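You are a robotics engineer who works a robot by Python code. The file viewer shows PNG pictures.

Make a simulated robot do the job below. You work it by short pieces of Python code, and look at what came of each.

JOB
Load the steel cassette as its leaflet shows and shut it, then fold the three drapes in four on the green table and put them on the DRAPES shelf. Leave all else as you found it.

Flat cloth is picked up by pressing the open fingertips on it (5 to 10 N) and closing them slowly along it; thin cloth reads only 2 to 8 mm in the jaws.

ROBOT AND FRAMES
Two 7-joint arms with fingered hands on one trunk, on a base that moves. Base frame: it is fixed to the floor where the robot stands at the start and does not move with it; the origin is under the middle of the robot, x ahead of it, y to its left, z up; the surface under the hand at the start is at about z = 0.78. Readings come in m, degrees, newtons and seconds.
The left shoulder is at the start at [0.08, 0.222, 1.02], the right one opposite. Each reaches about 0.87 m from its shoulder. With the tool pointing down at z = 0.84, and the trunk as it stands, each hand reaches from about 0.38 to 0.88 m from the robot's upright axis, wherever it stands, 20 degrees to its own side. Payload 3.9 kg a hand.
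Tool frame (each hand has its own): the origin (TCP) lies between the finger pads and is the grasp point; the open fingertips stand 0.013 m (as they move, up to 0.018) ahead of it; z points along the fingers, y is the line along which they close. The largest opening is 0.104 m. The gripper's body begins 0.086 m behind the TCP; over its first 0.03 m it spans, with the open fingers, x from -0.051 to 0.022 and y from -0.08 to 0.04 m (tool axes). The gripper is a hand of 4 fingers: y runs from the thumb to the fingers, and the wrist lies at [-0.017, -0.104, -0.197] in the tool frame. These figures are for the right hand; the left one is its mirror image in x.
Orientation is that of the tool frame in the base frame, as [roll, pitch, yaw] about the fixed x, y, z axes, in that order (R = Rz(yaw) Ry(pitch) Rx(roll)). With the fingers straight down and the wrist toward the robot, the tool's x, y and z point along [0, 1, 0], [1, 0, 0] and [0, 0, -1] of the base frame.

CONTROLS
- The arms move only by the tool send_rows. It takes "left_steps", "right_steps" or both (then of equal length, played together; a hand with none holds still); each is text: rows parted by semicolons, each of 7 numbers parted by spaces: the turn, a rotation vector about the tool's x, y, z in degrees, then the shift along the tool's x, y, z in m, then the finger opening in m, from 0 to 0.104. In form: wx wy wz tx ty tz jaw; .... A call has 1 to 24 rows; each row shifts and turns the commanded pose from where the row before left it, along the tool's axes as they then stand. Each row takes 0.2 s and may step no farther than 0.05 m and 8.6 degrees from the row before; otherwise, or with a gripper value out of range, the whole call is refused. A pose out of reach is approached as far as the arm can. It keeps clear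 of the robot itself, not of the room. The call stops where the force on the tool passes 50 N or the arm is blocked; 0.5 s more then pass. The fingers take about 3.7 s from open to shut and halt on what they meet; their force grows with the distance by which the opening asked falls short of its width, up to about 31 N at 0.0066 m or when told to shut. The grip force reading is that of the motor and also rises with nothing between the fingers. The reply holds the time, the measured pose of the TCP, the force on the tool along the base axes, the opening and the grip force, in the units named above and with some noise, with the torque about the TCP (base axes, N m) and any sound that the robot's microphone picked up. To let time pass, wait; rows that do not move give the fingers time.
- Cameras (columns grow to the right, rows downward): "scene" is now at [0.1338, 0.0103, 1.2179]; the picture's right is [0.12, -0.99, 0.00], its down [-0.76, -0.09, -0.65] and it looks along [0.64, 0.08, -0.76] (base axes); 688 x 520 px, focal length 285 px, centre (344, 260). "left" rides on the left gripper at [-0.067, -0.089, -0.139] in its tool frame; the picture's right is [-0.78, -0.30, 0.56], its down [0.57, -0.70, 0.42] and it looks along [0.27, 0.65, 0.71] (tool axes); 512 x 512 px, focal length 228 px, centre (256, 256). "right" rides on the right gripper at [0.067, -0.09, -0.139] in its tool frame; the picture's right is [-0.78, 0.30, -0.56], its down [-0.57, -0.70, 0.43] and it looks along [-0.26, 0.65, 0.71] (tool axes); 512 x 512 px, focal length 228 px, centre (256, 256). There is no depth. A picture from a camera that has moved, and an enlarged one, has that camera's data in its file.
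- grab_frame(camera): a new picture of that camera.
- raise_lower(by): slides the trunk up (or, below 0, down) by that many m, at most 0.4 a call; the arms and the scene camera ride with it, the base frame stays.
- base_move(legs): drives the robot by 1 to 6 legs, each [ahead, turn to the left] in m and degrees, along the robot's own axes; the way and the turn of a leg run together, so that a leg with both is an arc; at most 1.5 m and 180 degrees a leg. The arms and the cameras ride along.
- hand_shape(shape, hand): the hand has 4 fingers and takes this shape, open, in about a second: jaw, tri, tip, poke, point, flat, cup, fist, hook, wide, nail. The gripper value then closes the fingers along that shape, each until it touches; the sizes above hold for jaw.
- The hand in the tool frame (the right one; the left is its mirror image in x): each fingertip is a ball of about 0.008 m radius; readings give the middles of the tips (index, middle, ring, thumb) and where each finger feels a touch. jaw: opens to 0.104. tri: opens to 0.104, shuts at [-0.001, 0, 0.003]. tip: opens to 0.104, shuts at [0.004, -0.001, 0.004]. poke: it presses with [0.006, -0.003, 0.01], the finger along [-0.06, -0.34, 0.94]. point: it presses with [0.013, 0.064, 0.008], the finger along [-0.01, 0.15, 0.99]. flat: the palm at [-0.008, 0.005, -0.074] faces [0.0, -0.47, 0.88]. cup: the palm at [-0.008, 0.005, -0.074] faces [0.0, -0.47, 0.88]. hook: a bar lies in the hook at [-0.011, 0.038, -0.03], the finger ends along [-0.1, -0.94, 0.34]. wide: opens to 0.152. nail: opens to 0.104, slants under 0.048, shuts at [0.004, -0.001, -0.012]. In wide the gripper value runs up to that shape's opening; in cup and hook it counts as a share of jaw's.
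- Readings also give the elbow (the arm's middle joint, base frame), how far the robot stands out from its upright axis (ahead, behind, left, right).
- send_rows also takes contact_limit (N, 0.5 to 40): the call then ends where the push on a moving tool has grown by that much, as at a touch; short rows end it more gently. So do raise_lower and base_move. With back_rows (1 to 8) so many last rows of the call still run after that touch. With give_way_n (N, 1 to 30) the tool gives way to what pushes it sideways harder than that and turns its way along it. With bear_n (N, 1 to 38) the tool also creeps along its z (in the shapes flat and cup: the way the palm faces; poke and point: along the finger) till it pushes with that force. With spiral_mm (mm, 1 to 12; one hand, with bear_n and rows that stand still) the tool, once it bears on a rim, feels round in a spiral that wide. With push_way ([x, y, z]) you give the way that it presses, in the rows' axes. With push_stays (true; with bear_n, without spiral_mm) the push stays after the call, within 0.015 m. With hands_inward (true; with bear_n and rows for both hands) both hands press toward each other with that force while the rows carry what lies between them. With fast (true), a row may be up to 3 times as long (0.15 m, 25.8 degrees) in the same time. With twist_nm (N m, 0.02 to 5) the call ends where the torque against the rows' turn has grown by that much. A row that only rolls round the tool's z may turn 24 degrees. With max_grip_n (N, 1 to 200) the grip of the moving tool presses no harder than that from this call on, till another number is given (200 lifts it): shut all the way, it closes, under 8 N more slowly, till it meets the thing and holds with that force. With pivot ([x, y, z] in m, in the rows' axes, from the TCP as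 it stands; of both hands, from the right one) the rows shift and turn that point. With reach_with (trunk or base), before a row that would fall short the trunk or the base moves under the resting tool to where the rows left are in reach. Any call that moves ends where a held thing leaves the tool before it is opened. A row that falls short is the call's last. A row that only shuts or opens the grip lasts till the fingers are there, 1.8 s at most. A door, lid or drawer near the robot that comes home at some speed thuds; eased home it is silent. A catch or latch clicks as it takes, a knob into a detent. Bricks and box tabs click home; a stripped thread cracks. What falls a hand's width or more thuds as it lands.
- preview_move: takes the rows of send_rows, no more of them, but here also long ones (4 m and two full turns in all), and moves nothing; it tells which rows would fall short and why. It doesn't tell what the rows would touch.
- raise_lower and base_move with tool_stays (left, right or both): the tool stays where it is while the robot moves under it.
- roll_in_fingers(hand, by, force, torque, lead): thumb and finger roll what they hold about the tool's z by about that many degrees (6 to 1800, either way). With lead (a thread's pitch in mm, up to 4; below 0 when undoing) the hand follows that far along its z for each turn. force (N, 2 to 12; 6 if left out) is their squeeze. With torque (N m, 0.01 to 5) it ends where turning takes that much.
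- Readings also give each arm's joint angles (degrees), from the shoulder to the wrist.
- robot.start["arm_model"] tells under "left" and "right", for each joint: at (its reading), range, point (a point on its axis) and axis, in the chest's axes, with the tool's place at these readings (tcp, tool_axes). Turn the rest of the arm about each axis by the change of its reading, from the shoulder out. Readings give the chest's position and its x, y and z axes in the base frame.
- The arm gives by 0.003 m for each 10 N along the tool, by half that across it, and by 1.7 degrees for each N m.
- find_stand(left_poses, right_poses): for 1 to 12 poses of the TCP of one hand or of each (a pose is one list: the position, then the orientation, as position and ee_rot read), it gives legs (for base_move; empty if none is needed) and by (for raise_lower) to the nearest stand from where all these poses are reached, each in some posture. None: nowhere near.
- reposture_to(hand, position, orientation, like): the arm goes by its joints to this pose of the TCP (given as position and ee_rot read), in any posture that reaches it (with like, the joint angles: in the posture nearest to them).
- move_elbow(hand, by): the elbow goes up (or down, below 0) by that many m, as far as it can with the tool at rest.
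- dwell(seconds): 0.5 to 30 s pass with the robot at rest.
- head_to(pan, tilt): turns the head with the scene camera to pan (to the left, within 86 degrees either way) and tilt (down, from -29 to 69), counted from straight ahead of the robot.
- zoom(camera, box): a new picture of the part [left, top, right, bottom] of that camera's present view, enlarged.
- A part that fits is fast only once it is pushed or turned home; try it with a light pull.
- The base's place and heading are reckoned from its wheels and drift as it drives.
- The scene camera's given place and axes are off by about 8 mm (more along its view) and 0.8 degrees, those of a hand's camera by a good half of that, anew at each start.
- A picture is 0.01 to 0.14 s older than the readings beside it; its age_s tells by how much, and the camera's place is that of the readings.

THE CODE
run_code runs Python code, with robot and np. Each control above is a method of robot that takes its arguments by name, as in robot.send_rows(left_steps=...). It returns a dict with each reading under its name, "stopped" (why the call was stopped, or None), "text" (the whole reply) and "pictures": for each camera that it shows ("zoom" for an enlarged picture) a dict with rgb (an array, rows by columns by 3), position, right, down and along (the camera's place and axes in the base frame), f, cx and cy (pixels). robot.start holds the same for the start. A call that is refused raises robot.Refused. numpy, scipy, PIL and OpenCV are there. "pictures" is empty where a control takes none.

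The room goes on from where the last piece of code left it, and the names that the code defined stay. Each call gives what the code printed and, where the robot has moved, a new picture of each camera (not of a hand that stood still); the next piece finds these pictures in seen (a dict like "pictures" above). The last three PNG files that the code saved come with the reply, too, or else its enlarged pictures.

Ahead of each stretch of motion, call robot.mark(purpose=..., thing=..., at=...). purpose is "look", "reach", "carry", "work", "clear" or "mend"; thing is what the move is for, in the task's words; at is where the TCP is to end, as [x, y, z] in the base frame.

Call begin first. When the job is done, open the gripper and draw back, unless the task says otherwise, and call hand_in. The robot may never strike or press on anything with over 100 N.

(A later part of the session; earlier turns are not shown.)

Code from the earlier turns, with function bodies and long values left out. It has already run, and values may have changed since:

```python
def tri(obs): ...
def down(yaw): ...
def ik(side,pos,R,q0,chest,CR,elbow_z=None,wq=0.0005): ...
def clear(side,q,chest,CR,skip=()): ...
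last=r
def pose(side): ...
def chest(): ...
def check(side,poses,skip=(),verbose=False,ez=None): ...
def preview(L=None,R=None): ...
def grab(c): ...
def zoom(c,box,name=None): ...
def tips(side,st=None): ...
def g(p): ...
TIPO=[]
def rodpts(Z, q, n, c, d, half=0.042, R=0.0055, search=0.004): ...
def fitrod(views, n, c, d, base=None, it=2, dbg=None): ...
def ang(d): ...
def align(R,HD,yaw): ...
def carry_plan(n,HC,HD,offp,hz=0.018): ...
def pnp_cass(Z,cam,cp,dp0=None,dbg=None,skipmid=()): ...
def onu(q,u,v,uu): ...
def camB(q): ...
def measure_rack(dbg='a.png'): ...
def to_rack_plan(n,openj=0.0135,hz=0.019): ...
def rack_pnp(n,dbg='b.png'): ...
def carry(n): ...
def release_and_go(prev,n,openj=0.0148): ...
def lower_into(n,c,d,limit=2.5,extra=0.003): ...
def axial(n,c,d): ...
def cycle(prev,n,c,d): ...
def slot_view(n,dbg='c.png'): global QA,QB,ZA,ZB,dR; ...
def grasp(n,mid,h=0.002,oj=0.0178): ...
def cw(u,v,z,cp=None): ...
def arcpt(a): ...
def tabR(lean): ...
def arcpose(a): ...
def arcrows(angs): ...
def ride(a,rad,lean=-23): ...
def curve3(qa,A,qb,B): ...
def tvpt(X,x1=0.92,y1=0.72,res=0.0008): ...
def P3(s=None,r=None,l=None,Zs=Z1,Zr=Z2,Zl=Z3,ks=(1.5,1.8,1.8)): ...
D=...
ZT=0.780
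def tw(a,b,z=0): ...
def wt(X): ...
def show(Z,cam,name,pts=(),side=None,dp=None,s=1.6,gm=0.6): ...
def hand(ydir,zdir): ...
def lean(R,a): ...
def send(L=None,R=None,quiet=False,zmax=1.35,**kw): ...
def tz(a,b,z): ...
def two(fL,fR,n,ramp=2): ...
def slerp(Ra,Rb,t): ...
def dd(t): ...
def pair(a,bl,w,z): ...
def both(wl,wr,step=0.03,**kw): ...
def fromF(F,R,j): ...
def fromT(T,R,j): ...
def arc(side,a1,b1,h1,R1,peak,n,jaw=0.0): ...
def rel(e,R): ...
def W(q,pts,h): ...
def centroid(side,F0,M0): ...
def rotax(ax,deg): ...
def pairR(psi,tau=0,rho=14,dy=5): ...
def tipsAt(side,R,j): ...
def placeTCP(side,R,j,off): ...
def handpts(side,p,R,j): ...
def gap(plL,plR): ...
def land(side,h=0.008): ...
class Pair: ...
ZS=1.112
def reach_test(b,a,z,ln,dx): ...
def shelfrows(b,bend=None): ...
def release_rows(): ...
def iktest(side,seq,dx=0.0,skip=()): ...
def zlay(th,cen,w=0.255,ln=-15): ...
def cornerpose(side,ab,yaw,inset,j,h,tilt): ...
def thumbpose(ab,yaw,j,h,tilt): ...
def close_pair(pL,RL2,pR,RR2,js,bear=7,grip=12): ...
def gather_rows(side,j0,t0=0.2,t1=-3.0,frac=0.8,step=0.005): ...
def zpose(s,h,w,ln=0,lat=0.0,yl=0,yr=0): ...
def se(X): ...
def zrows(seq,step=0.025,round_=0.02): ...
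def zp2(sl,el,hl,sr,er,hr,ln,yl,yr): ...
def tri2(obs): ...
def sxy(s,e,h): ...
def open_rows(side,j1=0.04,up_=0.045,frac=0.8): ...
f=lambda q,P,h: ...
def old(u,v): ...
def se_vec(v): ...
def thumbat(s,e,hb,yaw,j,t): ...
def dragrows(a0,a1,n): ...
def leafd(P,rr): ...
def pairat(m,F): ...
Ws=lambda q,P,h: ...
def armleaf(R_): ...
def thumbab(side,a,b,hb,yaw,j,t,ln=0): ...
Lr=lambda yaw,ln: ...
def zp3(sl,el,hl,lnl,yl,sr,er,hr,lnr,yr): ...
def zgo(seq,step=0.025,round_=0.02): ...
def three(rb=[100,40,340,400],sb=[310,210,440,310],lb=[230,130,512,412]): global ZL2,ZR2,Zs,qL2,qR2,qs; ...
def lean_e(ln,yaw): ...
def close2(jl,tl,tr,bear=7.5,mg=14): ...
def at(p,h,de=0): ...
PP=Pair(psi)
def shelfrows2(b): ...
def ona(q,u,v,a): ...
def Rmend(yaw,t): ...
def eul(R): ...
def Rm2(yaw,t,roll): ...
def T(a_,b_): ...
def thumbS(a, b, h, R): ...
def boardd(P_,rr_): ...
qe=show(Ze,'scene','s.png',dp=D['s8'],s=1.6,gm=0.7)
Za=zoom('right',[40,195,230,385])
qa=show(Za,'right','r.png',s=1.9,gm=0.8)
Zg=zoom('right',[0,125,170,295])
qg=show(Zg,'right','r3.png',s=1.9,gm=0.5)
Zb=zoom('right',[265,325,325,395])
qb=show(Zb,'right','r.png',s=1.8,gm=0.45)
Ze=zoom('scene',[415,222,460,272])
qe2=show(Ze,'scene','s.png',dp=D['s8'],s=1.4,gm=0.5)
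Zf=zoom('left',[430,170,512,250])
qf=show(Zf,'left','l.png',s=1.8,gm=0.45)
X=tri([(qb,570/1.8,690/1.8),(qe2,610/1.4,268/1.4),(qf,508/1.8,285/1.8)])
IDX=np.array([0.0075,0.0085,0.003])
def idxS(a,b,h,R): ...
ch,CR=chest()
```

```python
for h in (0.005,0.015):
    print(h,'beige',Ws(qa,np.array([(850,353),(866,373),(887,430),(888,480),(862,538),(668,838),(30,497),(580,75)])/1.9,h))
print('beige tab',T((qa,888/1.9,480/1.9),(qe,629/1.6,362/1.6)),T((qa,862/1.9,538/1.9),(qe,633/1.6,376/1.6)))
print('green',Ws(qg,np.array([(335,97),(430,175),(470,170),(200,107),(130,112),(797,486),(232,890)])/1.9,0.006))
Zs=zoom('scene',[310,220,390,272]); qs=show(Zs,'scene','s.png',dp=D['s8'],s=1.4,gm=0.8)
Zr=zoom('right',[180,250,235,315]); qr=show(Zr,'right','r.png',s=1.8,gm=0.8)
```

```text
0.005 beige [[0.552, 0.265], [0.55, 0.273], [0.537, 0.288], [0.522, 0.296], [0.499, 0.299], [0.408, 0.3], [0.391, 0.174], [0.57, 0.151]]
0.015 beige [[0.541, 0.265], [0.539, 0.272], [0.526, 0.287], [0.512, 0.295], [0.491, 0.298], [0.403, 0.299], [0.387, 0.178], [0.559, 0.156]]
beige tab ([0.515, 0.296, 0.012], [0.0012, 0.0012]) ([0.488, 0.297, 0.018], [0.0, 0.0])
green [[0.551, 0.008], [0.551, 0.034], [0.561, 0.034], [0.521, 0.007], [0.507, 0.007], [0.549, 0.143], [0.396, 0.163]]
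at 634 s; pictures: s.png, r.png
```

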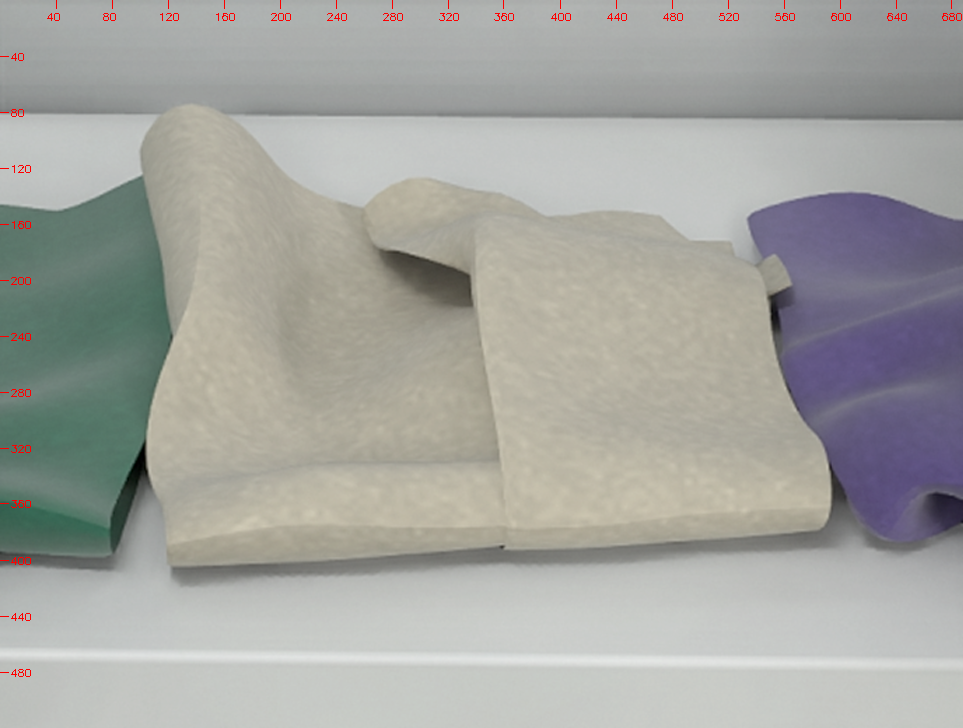

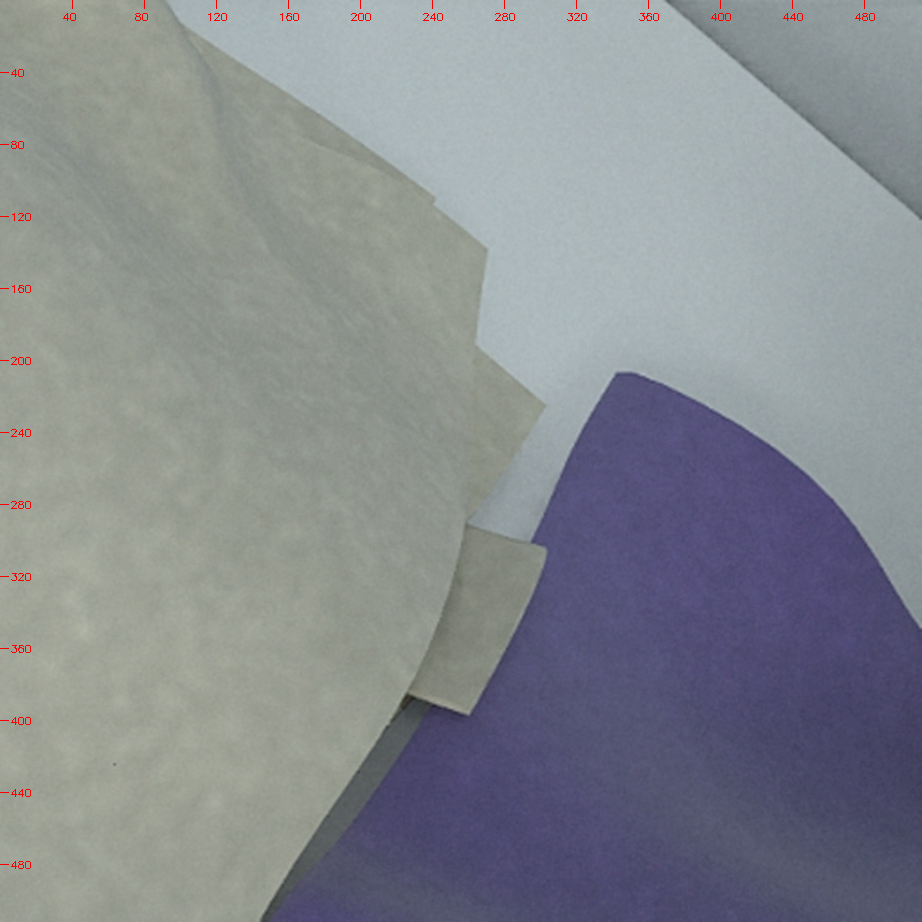

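```python
print('fold',T((qr,545/1.8,548/1.8),(qs,778/1.4,254/1.4)),'tip',T((qr,470/1.8,713/1.8),(qs,792/1.4,286/1.4)))
print('flat corner',T((qr,545/1.8,405/1.8),(qs,731/1.4,242/1.4)),'top corner',T((qr,488/1.8,250/1.8),(qs,661/1.4,216/1.4)))
for h in (0.01,0.02,0.03):
    print(h,'top edge R',Ws(qr,np.array([(476,345),(468,522),(445,620),(408,693),(330,810),(260,920)])/1.8,h),'S',Ws(qs,np.array([(760,267),(770,297),(775,345),(795,400)])/1.4,h))
print('purple edge R',Ws(qr,np.array([(617,375),(532,542),(430,705),(270,920)])/1.8,0.012),'S',Ws(qs,np.array([(748,215),(765,260),(782,350),(830,455)])/1.4,0.012))
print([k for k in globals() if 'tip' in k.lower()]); print(TIPO if 'TIPO' in globals() else None)
```

```text
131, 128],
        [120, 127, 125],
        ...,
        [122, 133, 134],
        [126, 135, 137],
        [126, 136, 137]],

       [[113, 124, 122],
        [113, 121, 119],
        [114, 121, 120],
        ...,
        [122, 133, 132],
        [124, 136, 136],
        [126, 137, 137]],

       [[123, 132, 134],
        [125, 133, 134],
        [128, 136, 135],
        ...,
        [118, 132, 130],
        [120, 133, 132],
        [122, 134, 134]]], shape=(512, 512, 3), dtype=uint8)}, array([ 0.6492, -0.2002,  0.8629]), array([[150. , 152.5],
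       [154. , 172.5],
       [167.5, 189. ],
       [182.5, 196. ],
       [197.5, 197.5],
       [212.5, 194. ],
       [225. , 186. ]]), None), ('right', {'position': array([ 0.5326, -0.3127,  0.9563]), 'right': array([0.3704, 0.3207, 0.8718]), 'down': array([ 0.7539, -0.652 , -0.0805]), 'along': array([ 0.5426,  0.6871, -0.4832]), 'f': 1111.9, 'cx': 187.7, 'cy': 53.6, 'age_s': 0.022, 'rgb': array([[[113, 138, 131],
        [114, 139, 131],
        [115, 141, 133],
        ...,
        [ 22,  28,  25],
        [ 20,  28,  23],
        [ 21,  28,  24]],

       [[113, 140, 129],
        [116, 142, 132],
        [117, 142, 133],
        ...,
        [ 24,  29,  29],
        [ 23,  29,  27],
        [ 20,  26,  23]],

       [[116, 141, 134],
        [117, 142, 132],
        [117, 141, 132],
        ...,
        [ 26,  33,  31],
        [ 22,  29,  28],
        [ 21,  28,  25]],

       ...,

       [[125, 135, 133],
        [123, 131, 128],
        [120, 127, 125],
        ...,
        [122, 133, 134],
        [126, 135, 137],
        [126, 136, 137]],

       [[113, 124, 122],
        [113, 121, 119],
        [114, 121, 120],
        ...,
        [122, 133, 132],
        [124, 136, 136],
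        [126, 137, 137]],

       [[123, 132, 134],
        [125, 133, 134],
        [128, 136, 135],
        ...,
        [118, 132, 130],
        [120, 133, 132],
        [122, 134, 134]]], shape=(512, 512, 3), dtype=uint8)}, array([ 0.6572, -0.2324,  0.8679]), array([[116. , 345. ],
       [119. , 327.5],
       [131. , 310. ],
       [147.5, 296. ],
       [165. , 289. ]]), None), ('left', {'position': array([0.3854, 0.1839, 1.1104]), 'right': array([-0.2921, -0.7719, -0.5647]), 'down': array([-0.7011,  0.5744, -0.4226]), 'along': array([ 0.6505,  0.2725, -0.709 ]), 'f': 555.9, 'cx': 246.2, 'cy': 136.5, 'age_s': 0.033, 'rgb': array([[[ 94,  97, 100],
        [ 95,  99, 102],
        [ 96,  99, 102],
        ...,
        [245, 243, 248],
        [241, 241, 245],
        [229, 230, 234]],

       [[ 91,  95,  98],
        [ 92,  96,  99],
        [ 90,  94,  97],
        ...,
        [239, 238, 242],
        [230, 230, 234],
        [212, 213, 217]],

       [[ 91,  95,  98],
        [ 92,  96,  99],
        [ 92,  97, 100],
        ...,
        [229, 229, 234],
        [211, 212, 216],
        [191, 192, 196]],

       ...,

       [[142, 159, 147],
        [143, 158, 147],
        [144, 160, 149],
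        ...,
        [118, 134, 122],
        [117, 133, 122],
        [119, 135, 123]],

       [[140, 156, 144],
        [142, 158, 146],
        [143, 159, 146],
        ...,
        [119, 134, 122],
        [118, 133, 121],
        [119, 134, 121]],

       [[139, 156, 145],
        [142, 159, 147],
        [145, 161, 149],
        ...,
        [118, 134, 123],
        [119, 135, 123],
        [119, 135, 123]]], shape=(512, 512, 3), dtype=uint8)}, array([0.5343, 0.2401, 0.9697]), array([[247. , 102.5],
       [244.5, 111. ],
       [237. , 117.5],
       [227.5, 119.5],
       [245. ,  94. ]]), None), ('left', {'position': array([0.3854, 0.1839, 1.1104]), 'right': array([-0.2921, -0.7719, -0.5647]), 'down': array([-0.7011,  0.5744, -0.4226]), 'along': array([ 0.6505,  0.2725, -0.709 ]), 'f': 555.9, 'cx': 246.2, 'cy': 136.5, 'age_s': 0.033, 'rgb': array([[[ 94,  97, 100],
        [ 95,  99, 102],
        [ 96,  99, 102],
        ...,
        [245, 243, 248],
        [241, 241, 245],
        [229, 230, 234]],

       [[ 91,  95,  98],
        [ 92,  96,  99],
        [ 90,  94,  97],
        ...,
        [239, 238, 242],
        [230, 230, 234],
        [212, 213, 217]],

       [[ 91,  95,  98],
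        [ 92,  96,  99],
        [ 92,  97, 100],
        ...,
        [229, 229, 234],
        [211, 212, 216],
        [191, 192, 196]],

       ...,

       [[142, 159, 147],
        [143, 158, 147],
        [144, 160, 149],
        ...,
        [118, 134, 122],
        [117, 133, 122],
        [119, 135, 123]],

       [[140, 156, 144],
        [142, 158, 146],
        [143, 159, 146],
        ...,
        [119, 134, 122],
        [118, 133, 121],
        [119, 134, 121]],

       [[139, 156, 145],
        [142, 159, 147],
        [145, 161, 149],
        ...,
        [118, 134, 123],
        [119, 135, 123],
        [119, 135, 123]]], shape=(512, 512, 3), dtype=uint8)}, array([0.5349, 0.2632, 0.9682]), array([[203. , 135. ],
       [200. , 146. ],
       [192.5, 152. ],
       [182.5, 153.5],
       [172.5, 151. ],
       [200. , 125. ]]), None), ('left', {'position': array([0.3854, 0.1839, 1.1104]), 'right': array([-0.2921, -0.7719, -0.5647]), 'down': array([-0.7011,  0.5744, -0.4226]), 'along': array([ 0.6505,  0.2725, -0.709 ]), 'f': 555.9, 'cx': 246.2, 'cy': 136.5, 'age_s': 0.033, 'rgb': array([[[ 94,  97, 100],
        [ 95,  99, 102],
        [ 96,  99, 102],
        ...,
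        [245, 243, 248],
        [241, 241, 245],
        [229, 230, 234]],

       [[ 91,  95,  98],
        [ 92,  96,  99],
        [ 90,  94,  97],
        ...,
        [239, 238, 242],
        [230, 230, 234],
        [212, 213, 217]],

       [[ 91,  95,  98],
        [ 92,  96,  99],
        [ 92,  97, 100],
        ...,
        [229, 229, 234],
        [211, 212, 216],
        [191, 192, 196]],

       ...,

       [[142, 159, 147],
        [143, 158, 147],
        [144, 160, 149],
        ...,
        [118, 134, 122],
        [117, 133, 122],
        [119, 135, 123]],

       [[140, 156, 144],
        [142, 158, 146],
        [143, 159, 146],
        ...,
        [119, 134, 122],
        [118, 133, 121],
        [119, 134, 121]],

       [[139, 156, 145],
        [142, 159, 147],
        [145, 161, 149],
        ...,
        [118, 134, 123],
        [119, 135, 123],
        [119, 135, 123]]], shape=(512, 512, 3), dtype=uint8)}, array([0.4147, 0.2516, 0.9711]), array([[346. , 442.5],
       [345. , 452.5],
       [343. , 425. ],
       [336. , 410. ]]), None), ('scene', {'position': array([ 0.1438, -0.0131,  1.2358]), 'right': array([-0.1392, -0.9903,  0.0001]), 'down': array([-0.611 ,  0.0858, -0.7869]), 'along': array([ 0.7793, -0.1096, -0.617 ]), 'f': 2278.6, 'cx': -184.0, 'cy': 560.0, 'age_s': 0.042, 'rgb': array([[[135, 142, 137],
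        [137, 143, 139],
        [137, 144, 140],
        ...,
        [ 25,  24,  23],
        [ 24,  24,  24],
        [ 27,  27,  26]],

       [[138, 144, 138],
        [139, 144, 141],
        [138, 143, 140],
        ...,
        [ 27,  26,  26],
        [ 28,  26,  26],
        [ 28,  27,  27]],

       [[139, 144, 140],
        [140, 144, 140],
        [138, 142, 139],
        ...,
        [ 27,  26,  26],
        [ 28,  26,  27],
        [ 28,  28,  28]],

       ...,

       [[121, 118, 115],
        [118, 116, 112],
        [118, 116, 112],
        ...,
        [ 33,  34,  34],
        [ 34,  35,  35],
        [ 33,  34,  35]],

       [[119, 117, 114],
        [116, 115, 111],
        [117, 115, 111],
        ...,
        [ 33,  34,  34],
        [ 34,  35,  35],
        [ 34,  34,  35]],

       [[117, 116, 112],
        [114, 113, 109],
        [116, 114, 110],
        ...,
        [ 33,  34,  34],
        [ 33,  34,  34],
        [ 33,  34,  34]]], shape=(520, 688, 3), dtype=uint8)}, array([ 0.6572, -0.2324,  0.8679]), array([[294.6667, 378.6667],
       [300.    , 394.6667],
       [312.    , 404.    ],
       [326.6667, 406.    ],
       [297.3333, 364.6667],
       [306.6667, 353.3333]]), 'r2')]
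at 634 s; pictures: none, as the robot has not moved
```

```python
print('fold',T((qr,545/1.8,548/1.8),(qs,778/1.4,254/1.4)),'tip',T((qr,470/1.8,713/1.8),(qs,792/1.4,286/1.4)))
print('flat corner',T((qr,545/1.8,405/1.8),(qs,731/1.4,242/1.4)),'top corner',T((qr,488/1.8,250/1.8),(qs,661/1.4,216/1.4)))
for h in (0.01,0.02,0.03):
    print(h,'top edge R',Ws(qr,np.array([(476,345),(468,522),(445,620),(408,693),(330,810),(260,920)])/1.8,h),'S',Ws(qs,np.array([(760,267),(770,297),(775,345),(795,400)])/1.4,h))
print('purple edge R',Ws(qr,np.array([(617,375),(532,542),(430,705),(270,920)])/1.8,0.012),'S',Ws(qs,np.array([(748,215),(765,260),(782,350),(830,455)])/1.4,0.012))
```

```text
fold ([0.513, 0.296, 0.014], [0.0007, 0.0007]) tip ([0.486, 0.297, 0.02], [0.0, 0.0])
flat corner ([0.538, 0.288, 0.005], [0.0004, 0.0004]) top corner ([0.55, 0.273, 0.005], [0.0003, 0.0003])
0.01 top edge R [[0.533, 0.278], [0.513, 0.288], [0.502, 0.292], [0.492, 0.293], [0.476, 0.293], [0.463, 0.293]] S [[0.515, 0.293], [0.501, 0.294], [0.479, 0.294], [0.455, 0.296]]
0.02 top edge R [[0.523, 0.277], [0.504, 0.287], [0.493, 0.29], [0.483, 0.291], [0.468, 0.292], [0.455, 0.292]] S [[0.495, 0.291], [0.481, 0.292], [0.46, 0.292], [0.437, 0.294]]
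0.03 top edge R [[0.512, 0.276], [0.494, 0.286], [0.484, 0.289], [0.475, 0.29], [0.46, 0.29], [0.448, 0.291]] S [[0.474, 0.289], [0.461, 0.29], [0.441, 0.29], [0.418, 0.292]]
purple edge R [[0.541, 0.291], [0.515, 0.294], [0.491, 0.295], [0.462, 0.294]] S [[0.537, 0.292], [0.514, 0.294], [0.473, 0.294], [0.429, 0.3]]
at 634 s; pictures: none, as the robot has not moved
```

```python
F38=lean(down(93),-38); RLp=F38@PP.RL; RRp=F38@PP.RR
def fing(side,a,b,h,j,R=None):   # middle fingertip centre at (a,b,ZS+h)
    R=(RLp if side=='left' else RRp) if R is None else R
    return (tz(a,b,ZS+h)-tipsAt(side,R,j)[1],R,j)
def shelfd(side,x):
    P_,rr_=handpts(side,*x); w=np.array([wt(p) for p in P_]); h=P_[:,2]-ZS
    d=np.hypot(np.maximum(0.373-w[:,0],0),np.maximum(np.maximum(h,-0.028-h),0))-rr_
    return d
for sd,x in (('left',fing('left',0.42,0.187,0.013,0.075)),('right',fing('right',0.433,0.287,0.016,0.09))):
    print(sd,'TCP',(wt(x[0])-[0,0,ZS-ZT]).round(3),[(wt(x[0]+t)-[0,0,ZS-ZT]).round(3).tolist() for t in tipsAt(sd,x[1],x[2])],shelfd(sd,x)[[0,4,11,12,13,10]].round(3))
pl,Rl=pose('left'); pr,Rr=pose('right')
wl=[fing('left',0.375,0.16,0.085,0.065),fing('left',0.405,0.187,0.045,0.075)]
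wr=[(tz(0.36,0.30,ZS+0.11),slerp(Rr,RRp,0.55),0.055),fing('right',0.39,0.289,0.075,0.08),fing('right',0.415,0.287,0.048,0.09)]
L,R_=both(wl,wr,step=0.018,rstep=5)
print(len(L),gap(L,R_)); print([round(float(shelfd('left',x).min()),3) for x in L]); print([round(float(shelfd('right',x).min()),3) for x in R_]); print([round(x[2],3) for x in R_])
check('left',L); check('right',R_); preview(L,R_)
```

```text
left TCP [ 0.382  0.194 -0.014] [[0.414, 0.206, 0.016], [0.42, 0.187, 0.013], [0.35, 0.192, -0.049]] [0.009 0.004 0.022 0.042 0.052 0.021]
right TCP [ 0.39   0.283 -0.018] [[0.428, 0.268, 0.018], [0.433, 0.287, 0.016], [0.354, 0.287, -0.058]] [0.01  0.007 0.026 0.041 0.044 0.015]
12 [0.159 0.152 0.145 0.131 0.108 0.086 0.068 0.054 0.045 0.037 0.033 0.031]
[0.096, 0.091, 0.084, 0.078, 0.071, 0.064, 0.056, 0.047, 0.04, 0.034, 0.03, 0.029]
[0.119, 0.113, 0.103, 0.094, 0.084, 0.072, 0.059, 0.049, 0.041, 0.036, 0.031, 0.028]
[0.023, 0.029, 0.037, 0.046, 0.055, 0.062, 0.068, 0.074, 0.081, 0.086, 0.089, 0.09]
end q [ 25.   4. -21. 113.  -7. -52.  30.] {'table': (0.132, 'elbow', 8), 'shelf': (0.032, 'hand', 11), 'shelf2': (0.149, 'hand', 0), 'wall': (0.222, 'hand', 11), 'cass': (0.45, 'cam', 11), 'model': (0.084, 'elbow', 5), 'leaflet': (0.269, 'hand', 11), 'leaflet2': (0.171, 'hand', 0)}
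end q [ 32.  35. -34. 115.  -5. -50.  58.] {'table': (0.181, 'elbow', 11), 'shelf': (0.029, 'hand', 11), 'shelf2': (0.306, 'hand', 11), 'wall': (0.15, 'hand', 0), 'cass': (0.214, 'fore', 11), 'model': (0.412, 'cam', 11), 'leaflet': (0.103, 'hand', 0), 'leaflet2': (0.362, 'cam', 0)}
every row is in reach
left fingertips at the last pose, as now bent (base frame): [[0.645, 0.425, 1.148], [0.65, 0.444, 1.144], [0.591, 0.48, 1.156], [0.606, 0.435, 1.107]]
right fingertips at the last pose, as now bent (base frame): [[0.648, 0.357, 1.137], [0.654, 0.34, 1.134], [0.604, 0.301, 1.155], [0.624, 0.345, 1.111]]
at 634 s; pictures: scene
```

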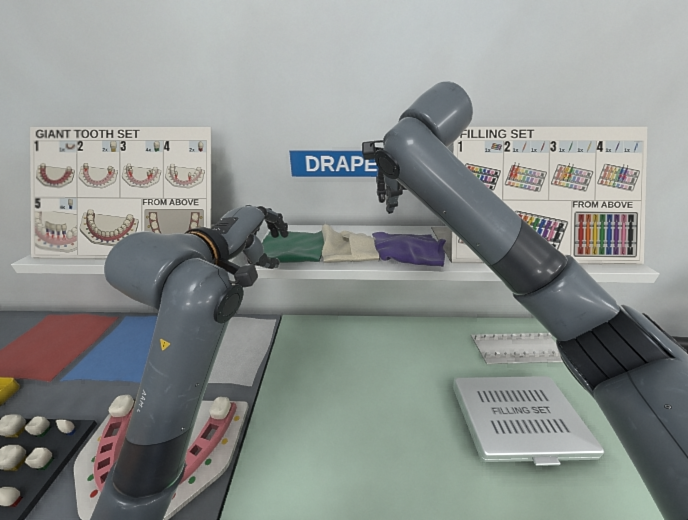

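```python
robot.mark(purpose='mend',thing='beige drape',at=R_[-1][0].tolist())
r=send(L=L+[L[-1]],R=R_+[R_[-1]])
FL0=np.array(last['left_force']); ML0=np.array(last['left_moment']); FR0=np.array(last['right_force']); MR0=np.array(last['right_moment'])
sw=lambda X:(wt(X)-[0,0,ZS-ZT]).round(3).tolist()
print([sw(t) for t in tips('left')],[sw(t) for t in tips('right')])
edge=[tz(0.376,b_,ZS) for b_ in np.arange(0.12,0.36,0.02)]
Zd=grab('right'); qd=show(Zd,'right','r.png',s=1.8,gm=0.7,pts=edge,side='right')
Zf=grab('left'); qf=show(Zf,'left','l.png',s=1.8,gm=0.7,pts=edge,side='left')
Zs=zoom('scene',[290,205,410,300]); qs=show(Zs,'scene','s.png',dp=D['s8'],s=1.4,gm=0.8,pts=edge)
```

```text
t=637.1 stop=None
 left p=[0.6255, 0.4348, 1.1296] rot=[134.7, 11.7, 76.9] F=[-1.2, 0.4, 0.6] M=[0.09, 0.01, 0.02] open=0.0749 grip=0.1 q=[26.9, 12.6, -25.3, 113.1, -6.3, -52.3, 39.7] elbow=[0.1871, 0.642, 0.9721]
 right p=[0.635, 0.3469, 1.1258] rot=[135.2, -7.2, 108.0] F=[0.2, 1.1, -0.6] M=[0.01, -0.06, -0.16] open=0.0893 grip=0.1 q=[32.3, 35.4, -34.6, 114.8, -4.9, -50.7, 58.7] elbow=[0.2409, 0.025, 1.0249]
  | left joints allow a turn about the tool's z of: [320.0, -30.0]
  | right joints allow a turn about the tool's z of: [40.0, -60.0]
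[[0.399, 0.208, 0.049], [0.405, 0.187, 0.043], [0.335, 0.147, 0.044], [0.336, 0.192, -0.016]] [[0.408, 0.264, 0.049], [0.415, 0.286, 0.047], [0.339, 0.326, 0.042], [0.336, 0.287, -0.026]]
at 637 s; pictures: scene, right, left, r.png, l.png, s.png
```

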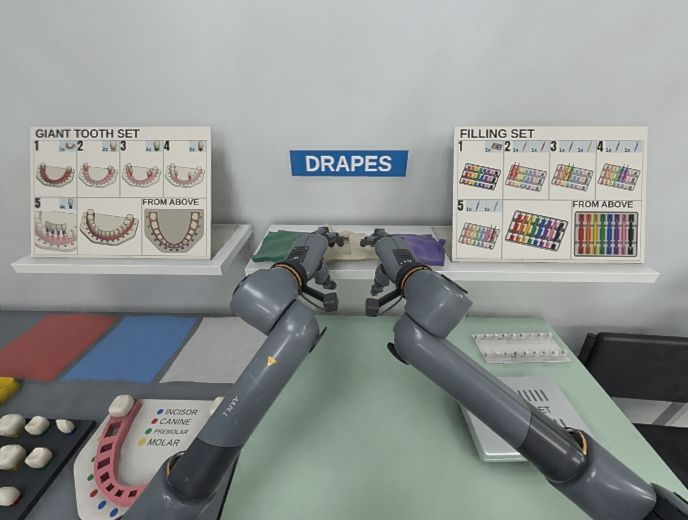

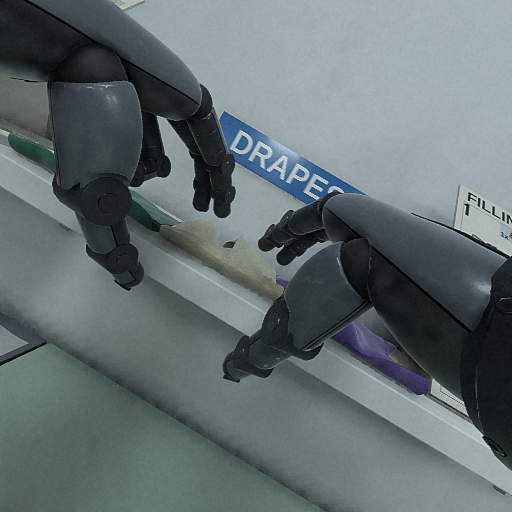

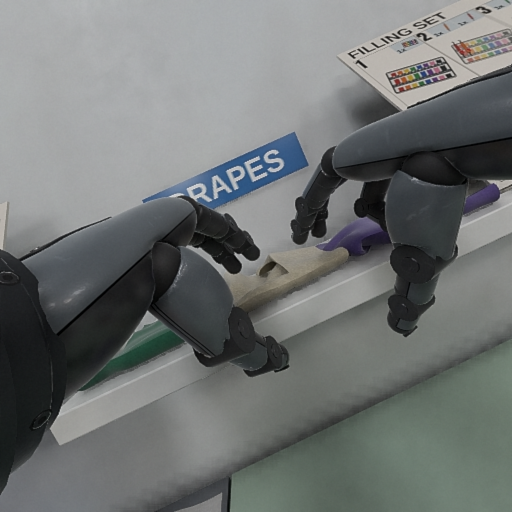

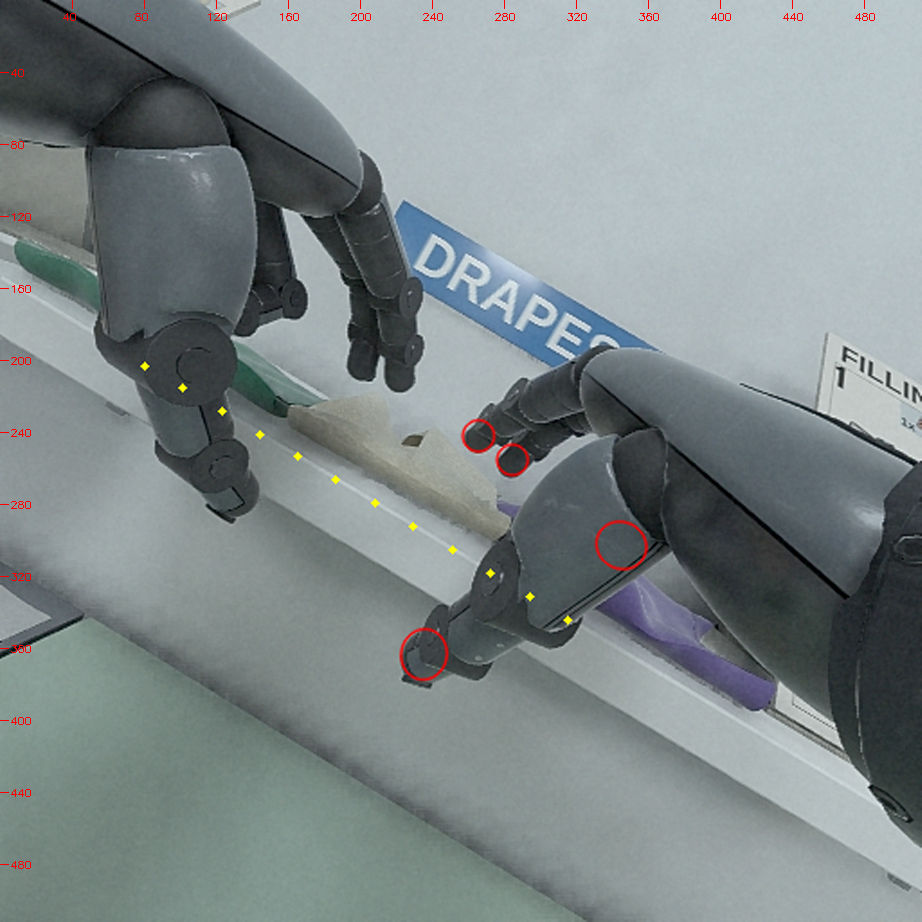

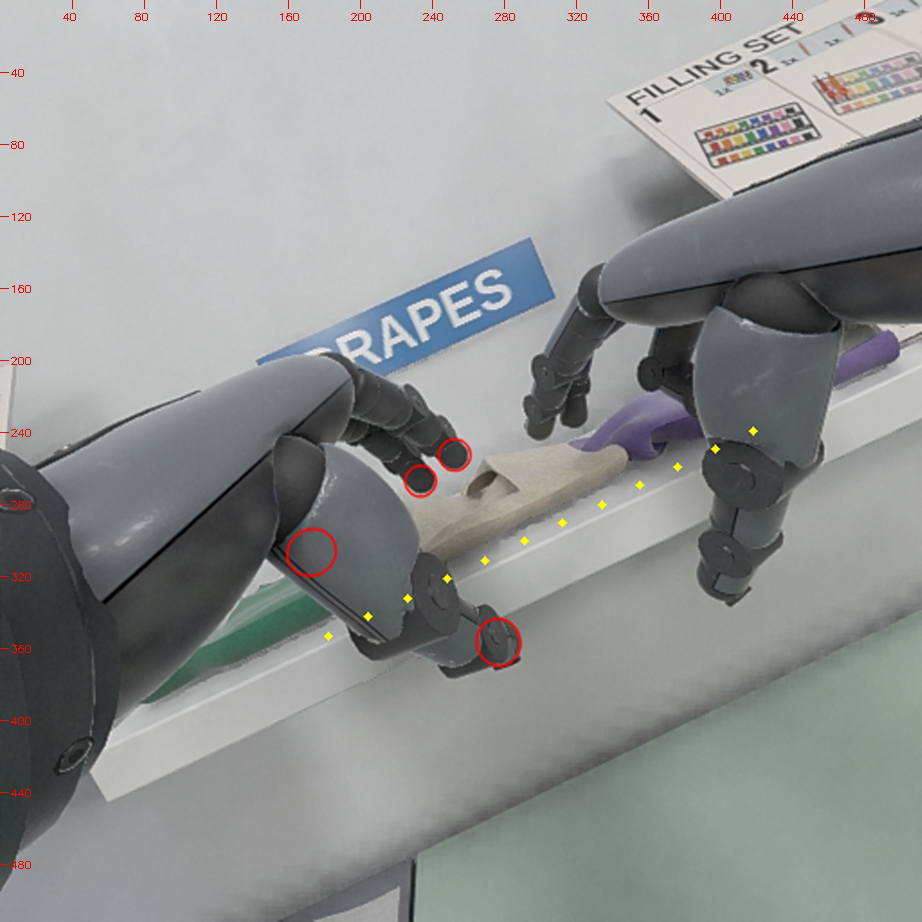

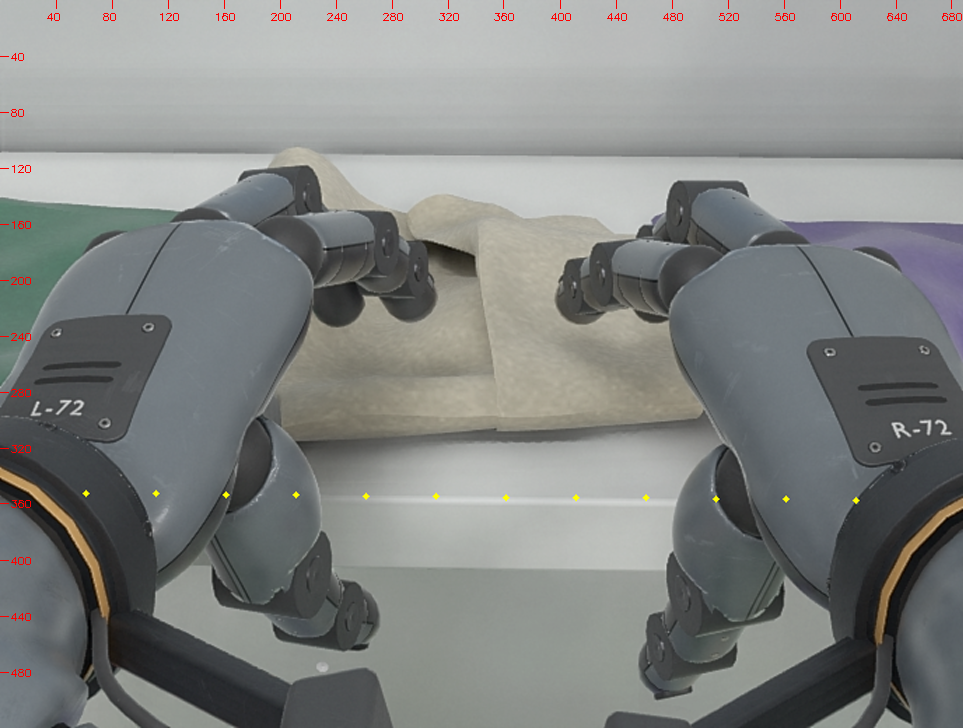

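```python
L,R_=both([fing('left',0.421,0.188,0.030,0.075),fing('left',0.422,0.188,0.017,0.075)],[fing('right',0.433,0.286,0.033,0.09),fing('right',0.434,0.286,0.021,0.09)],step=0.01,round_=0.006)
r=send(L=L,R=R_,quiet=True)
pl,Rl=pose('left'); pr,Rr=pose('right')
PW=[0.0,-0.707,0.707]
r=send(L=[(pl,Rl,0.075)]*4,R=[(pr,Rr,0.09)]*4,bear_n=3.5,push_way=PW)
print([sw(t) for t in tips('left')],[sw(t) for t in tips('right')])
print(np.array(last['left_force'])-FL0,np.array(last['right_force'])-FR0)
Zd=zoom('right',[80,140,380,440]); qd=show(Zd,'right','r.png',s=1.8,gm=0.7)
Zs=zoom('scene',[290,205,410,300]); qs=show(Zs,'scene','s.png',dp=D['s8'],s=1.4,gm=0.8)
```

```text
t=639.9 stop=None
 left p=[0.6417, 0.4343, 1.0976] rot=[134.5, 12.1, 77.0] F=[-1.1, 0.5, 0.7] M=[0.08, 0.01, 0.01] open=0.0749 grip=0.0 q=[25.6, 13.1, -26.5, 107.9, -8.4, -45.7, 42.4] elbow=[0.18, 0.644, 0.9701]
 right p=[0.6537, 0.3482, 1.1014] rot=[134.6, -7.1, 108.2] F=[1.1, 1.2, 3.4] M=[-0.16, 0.03, -0.17] open=0.0895 grip=0.1 q=[31.7, 33.8, -35.6, 109.2, -8.3, -45.3, 60.3] elbow=[0.2391, 0.0309, 1.0201]
  | left_mean force: [-1.06, 0.47, 0.7]
  | right_mean force: [1.1, 1.08, 3.26]
  | right_touch: [-, -, [-0.0317, -0.0072, -0.0328], -]
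  | left joints allow a turn about the tool's z of: [60.0, -30.0]
  | right joints allow a turn about the tool's z of: [40.0, -340.0]
[[0.415, 0.209, 0.017], [0.421, 0.188, 0.011], [0.351, 0.148, 0.011], [0.353, 0.194, -0.048]] [[0.427, 0.264, 0.025], [0.433, 0.285, 0.023], [0.357, 0.325, 0.017], [0.355, 0.287, -0.05]]
[0.1 0.1 0.1] [0.9 0.1 4. ]
at 640 s; pictures: scene, right, left, r.png, s.png
```

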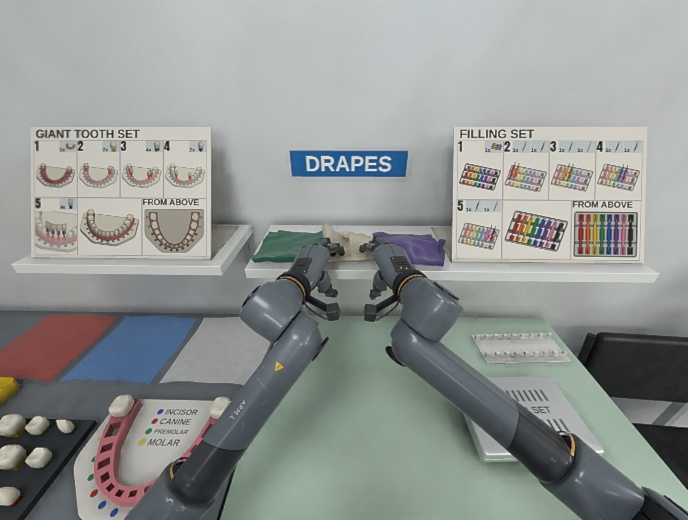

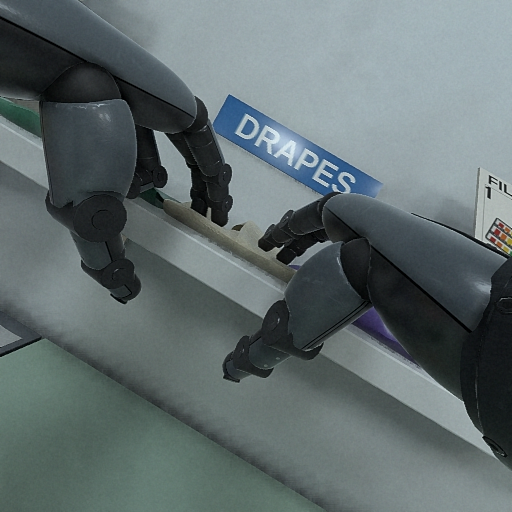

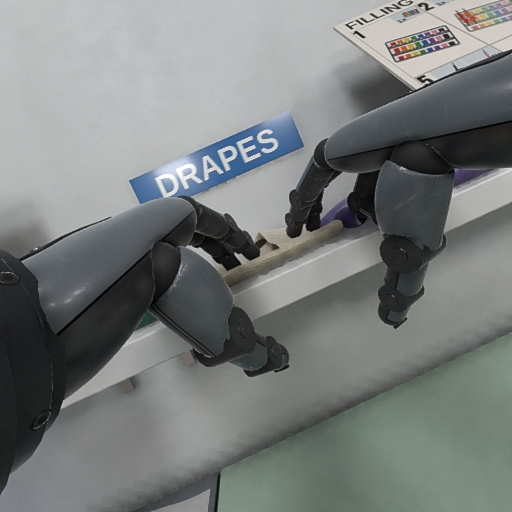

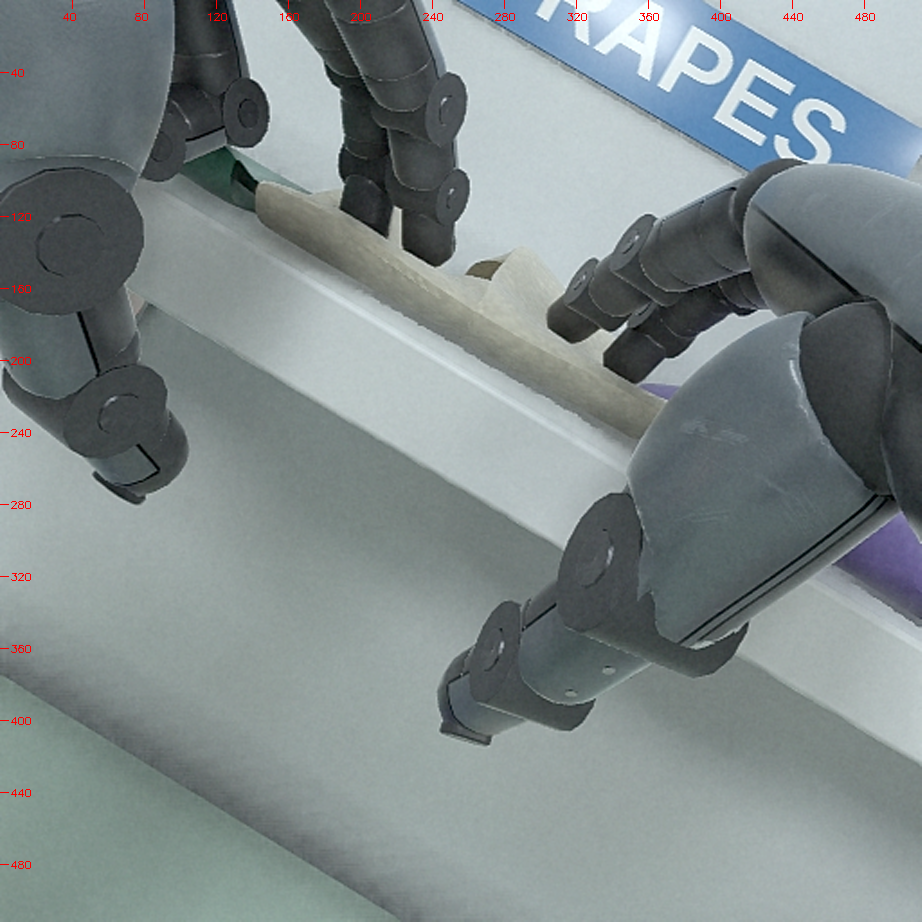

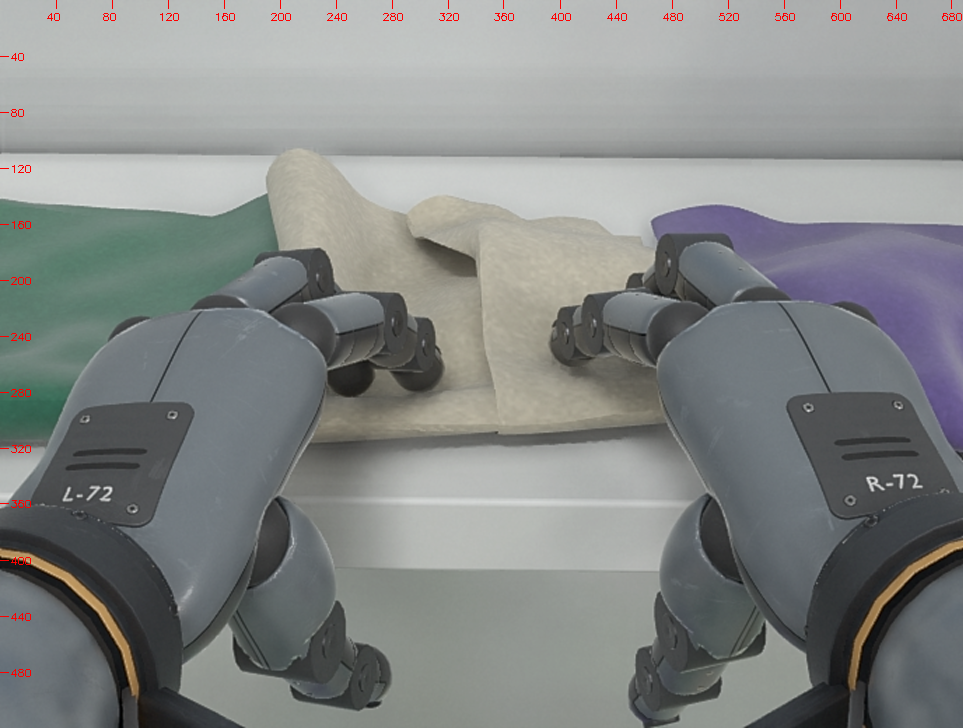

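```python
RLu=lean(down(93),-28)@PP.RL; RRu=lean(down(93),-23)@PP.RR
L=[fing('left',0.421,0.188,0.012,0.075,slerp(RLp,RLu,k/3)) for k in (1,2,3)]
R_=[fing('right',0.433,0.286,h,0.09,slerp(RRp,RRu,k/3)) for k,h in ((1,0.024),(2,0.022),(3,0.020))]
print(gap(L,R_)); r=send(L=L,R=R_,quiet=True)
print(np.array(last['left_force'])-FL0,np.array(last['right_force'])-FR0)
pl,Rl=pose('left'); pr,Rr=pose('right')
PW=[0.0,-0.545,0.838]; print(Rl@PW,Rr@PW)
r=send(L=[(pl,Rl,0.075)]*5,R=[(pr,Rr,0.09)]*5,bear_n=3.5,push_way=PW)
print([sw(t) for t in tips('left')],[sw(t) for t in tips('right')])
print(np.array(last['left_force'])-FL0,np.array(last['right_force'])-FR0)
Zd=zoom('right',[80,140,380,440]); qd=show(Zd,'right','r.png',s=1.8,gm=0.7)
Zf=zoom('left',[180,120,480,420]); qf=show(Zf,'left','l.png',s=1.8,gm=0.7)
```

```text
[0.029 0.03  0.032]
[0.1 0.1 0.1] [ 0.2 -0.1  0.3]
[-0.0064 -0.2464 -0.9688] [-0.0949  0.1963 -0.9756]
t=642.6 stop=None
 left p=[0.6373, 0.4331, 1.0982] rot=[144.6, 14.0, 79.2] F=[-1.1, 1.1, 1.5] M=[0.02, -0.09, -0.05] open=0.0751 grip=0.1 q=[30.8, 14.1, -25.5, 108.8, 1.0, -59.2, 41.1] elbow=[0.2049, 0.6459, 0.986]
 right p=[0.6461, 0.3494, 1.1026] rot=[148.8, -12.2, 105.5] F=[0.4, 0.4, 2.2] M=[-0.01, -0.18, -0.13] open=0.0893 grip=0.0 q=[38.9, 36.1, -34.7, 111.2, 12.7, -60.0, 56.7] elbow=[0.267, 0.029, 1.0489]
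  | left_mean force: [-1.06, 0.81, 0.82]
  | right_mean force: [0.15, 0.51, 0.79]
  | left joints allow a turn about the tool's z of: [230.0, -40.0]
  | right joints allow a turn about the tool's z of: [40.0, -220.0]
[[0.416, 0.211, 0.011], [0.421, 0.189, 0.006], [0.352, 0.15, 0.018], [0.343, 0.194, -0.042]] [[0.427, 0.263, 0.016], [0.434, 0.285, 0.014], [0.358, 0.325, 0.025], [0.338, 0.284, -0.039]]
[0.1 0.7 0.9] [ 0.2 -0.7  2.8]
at 643 s; pictures: scene, right, left, r.png, l.png
```

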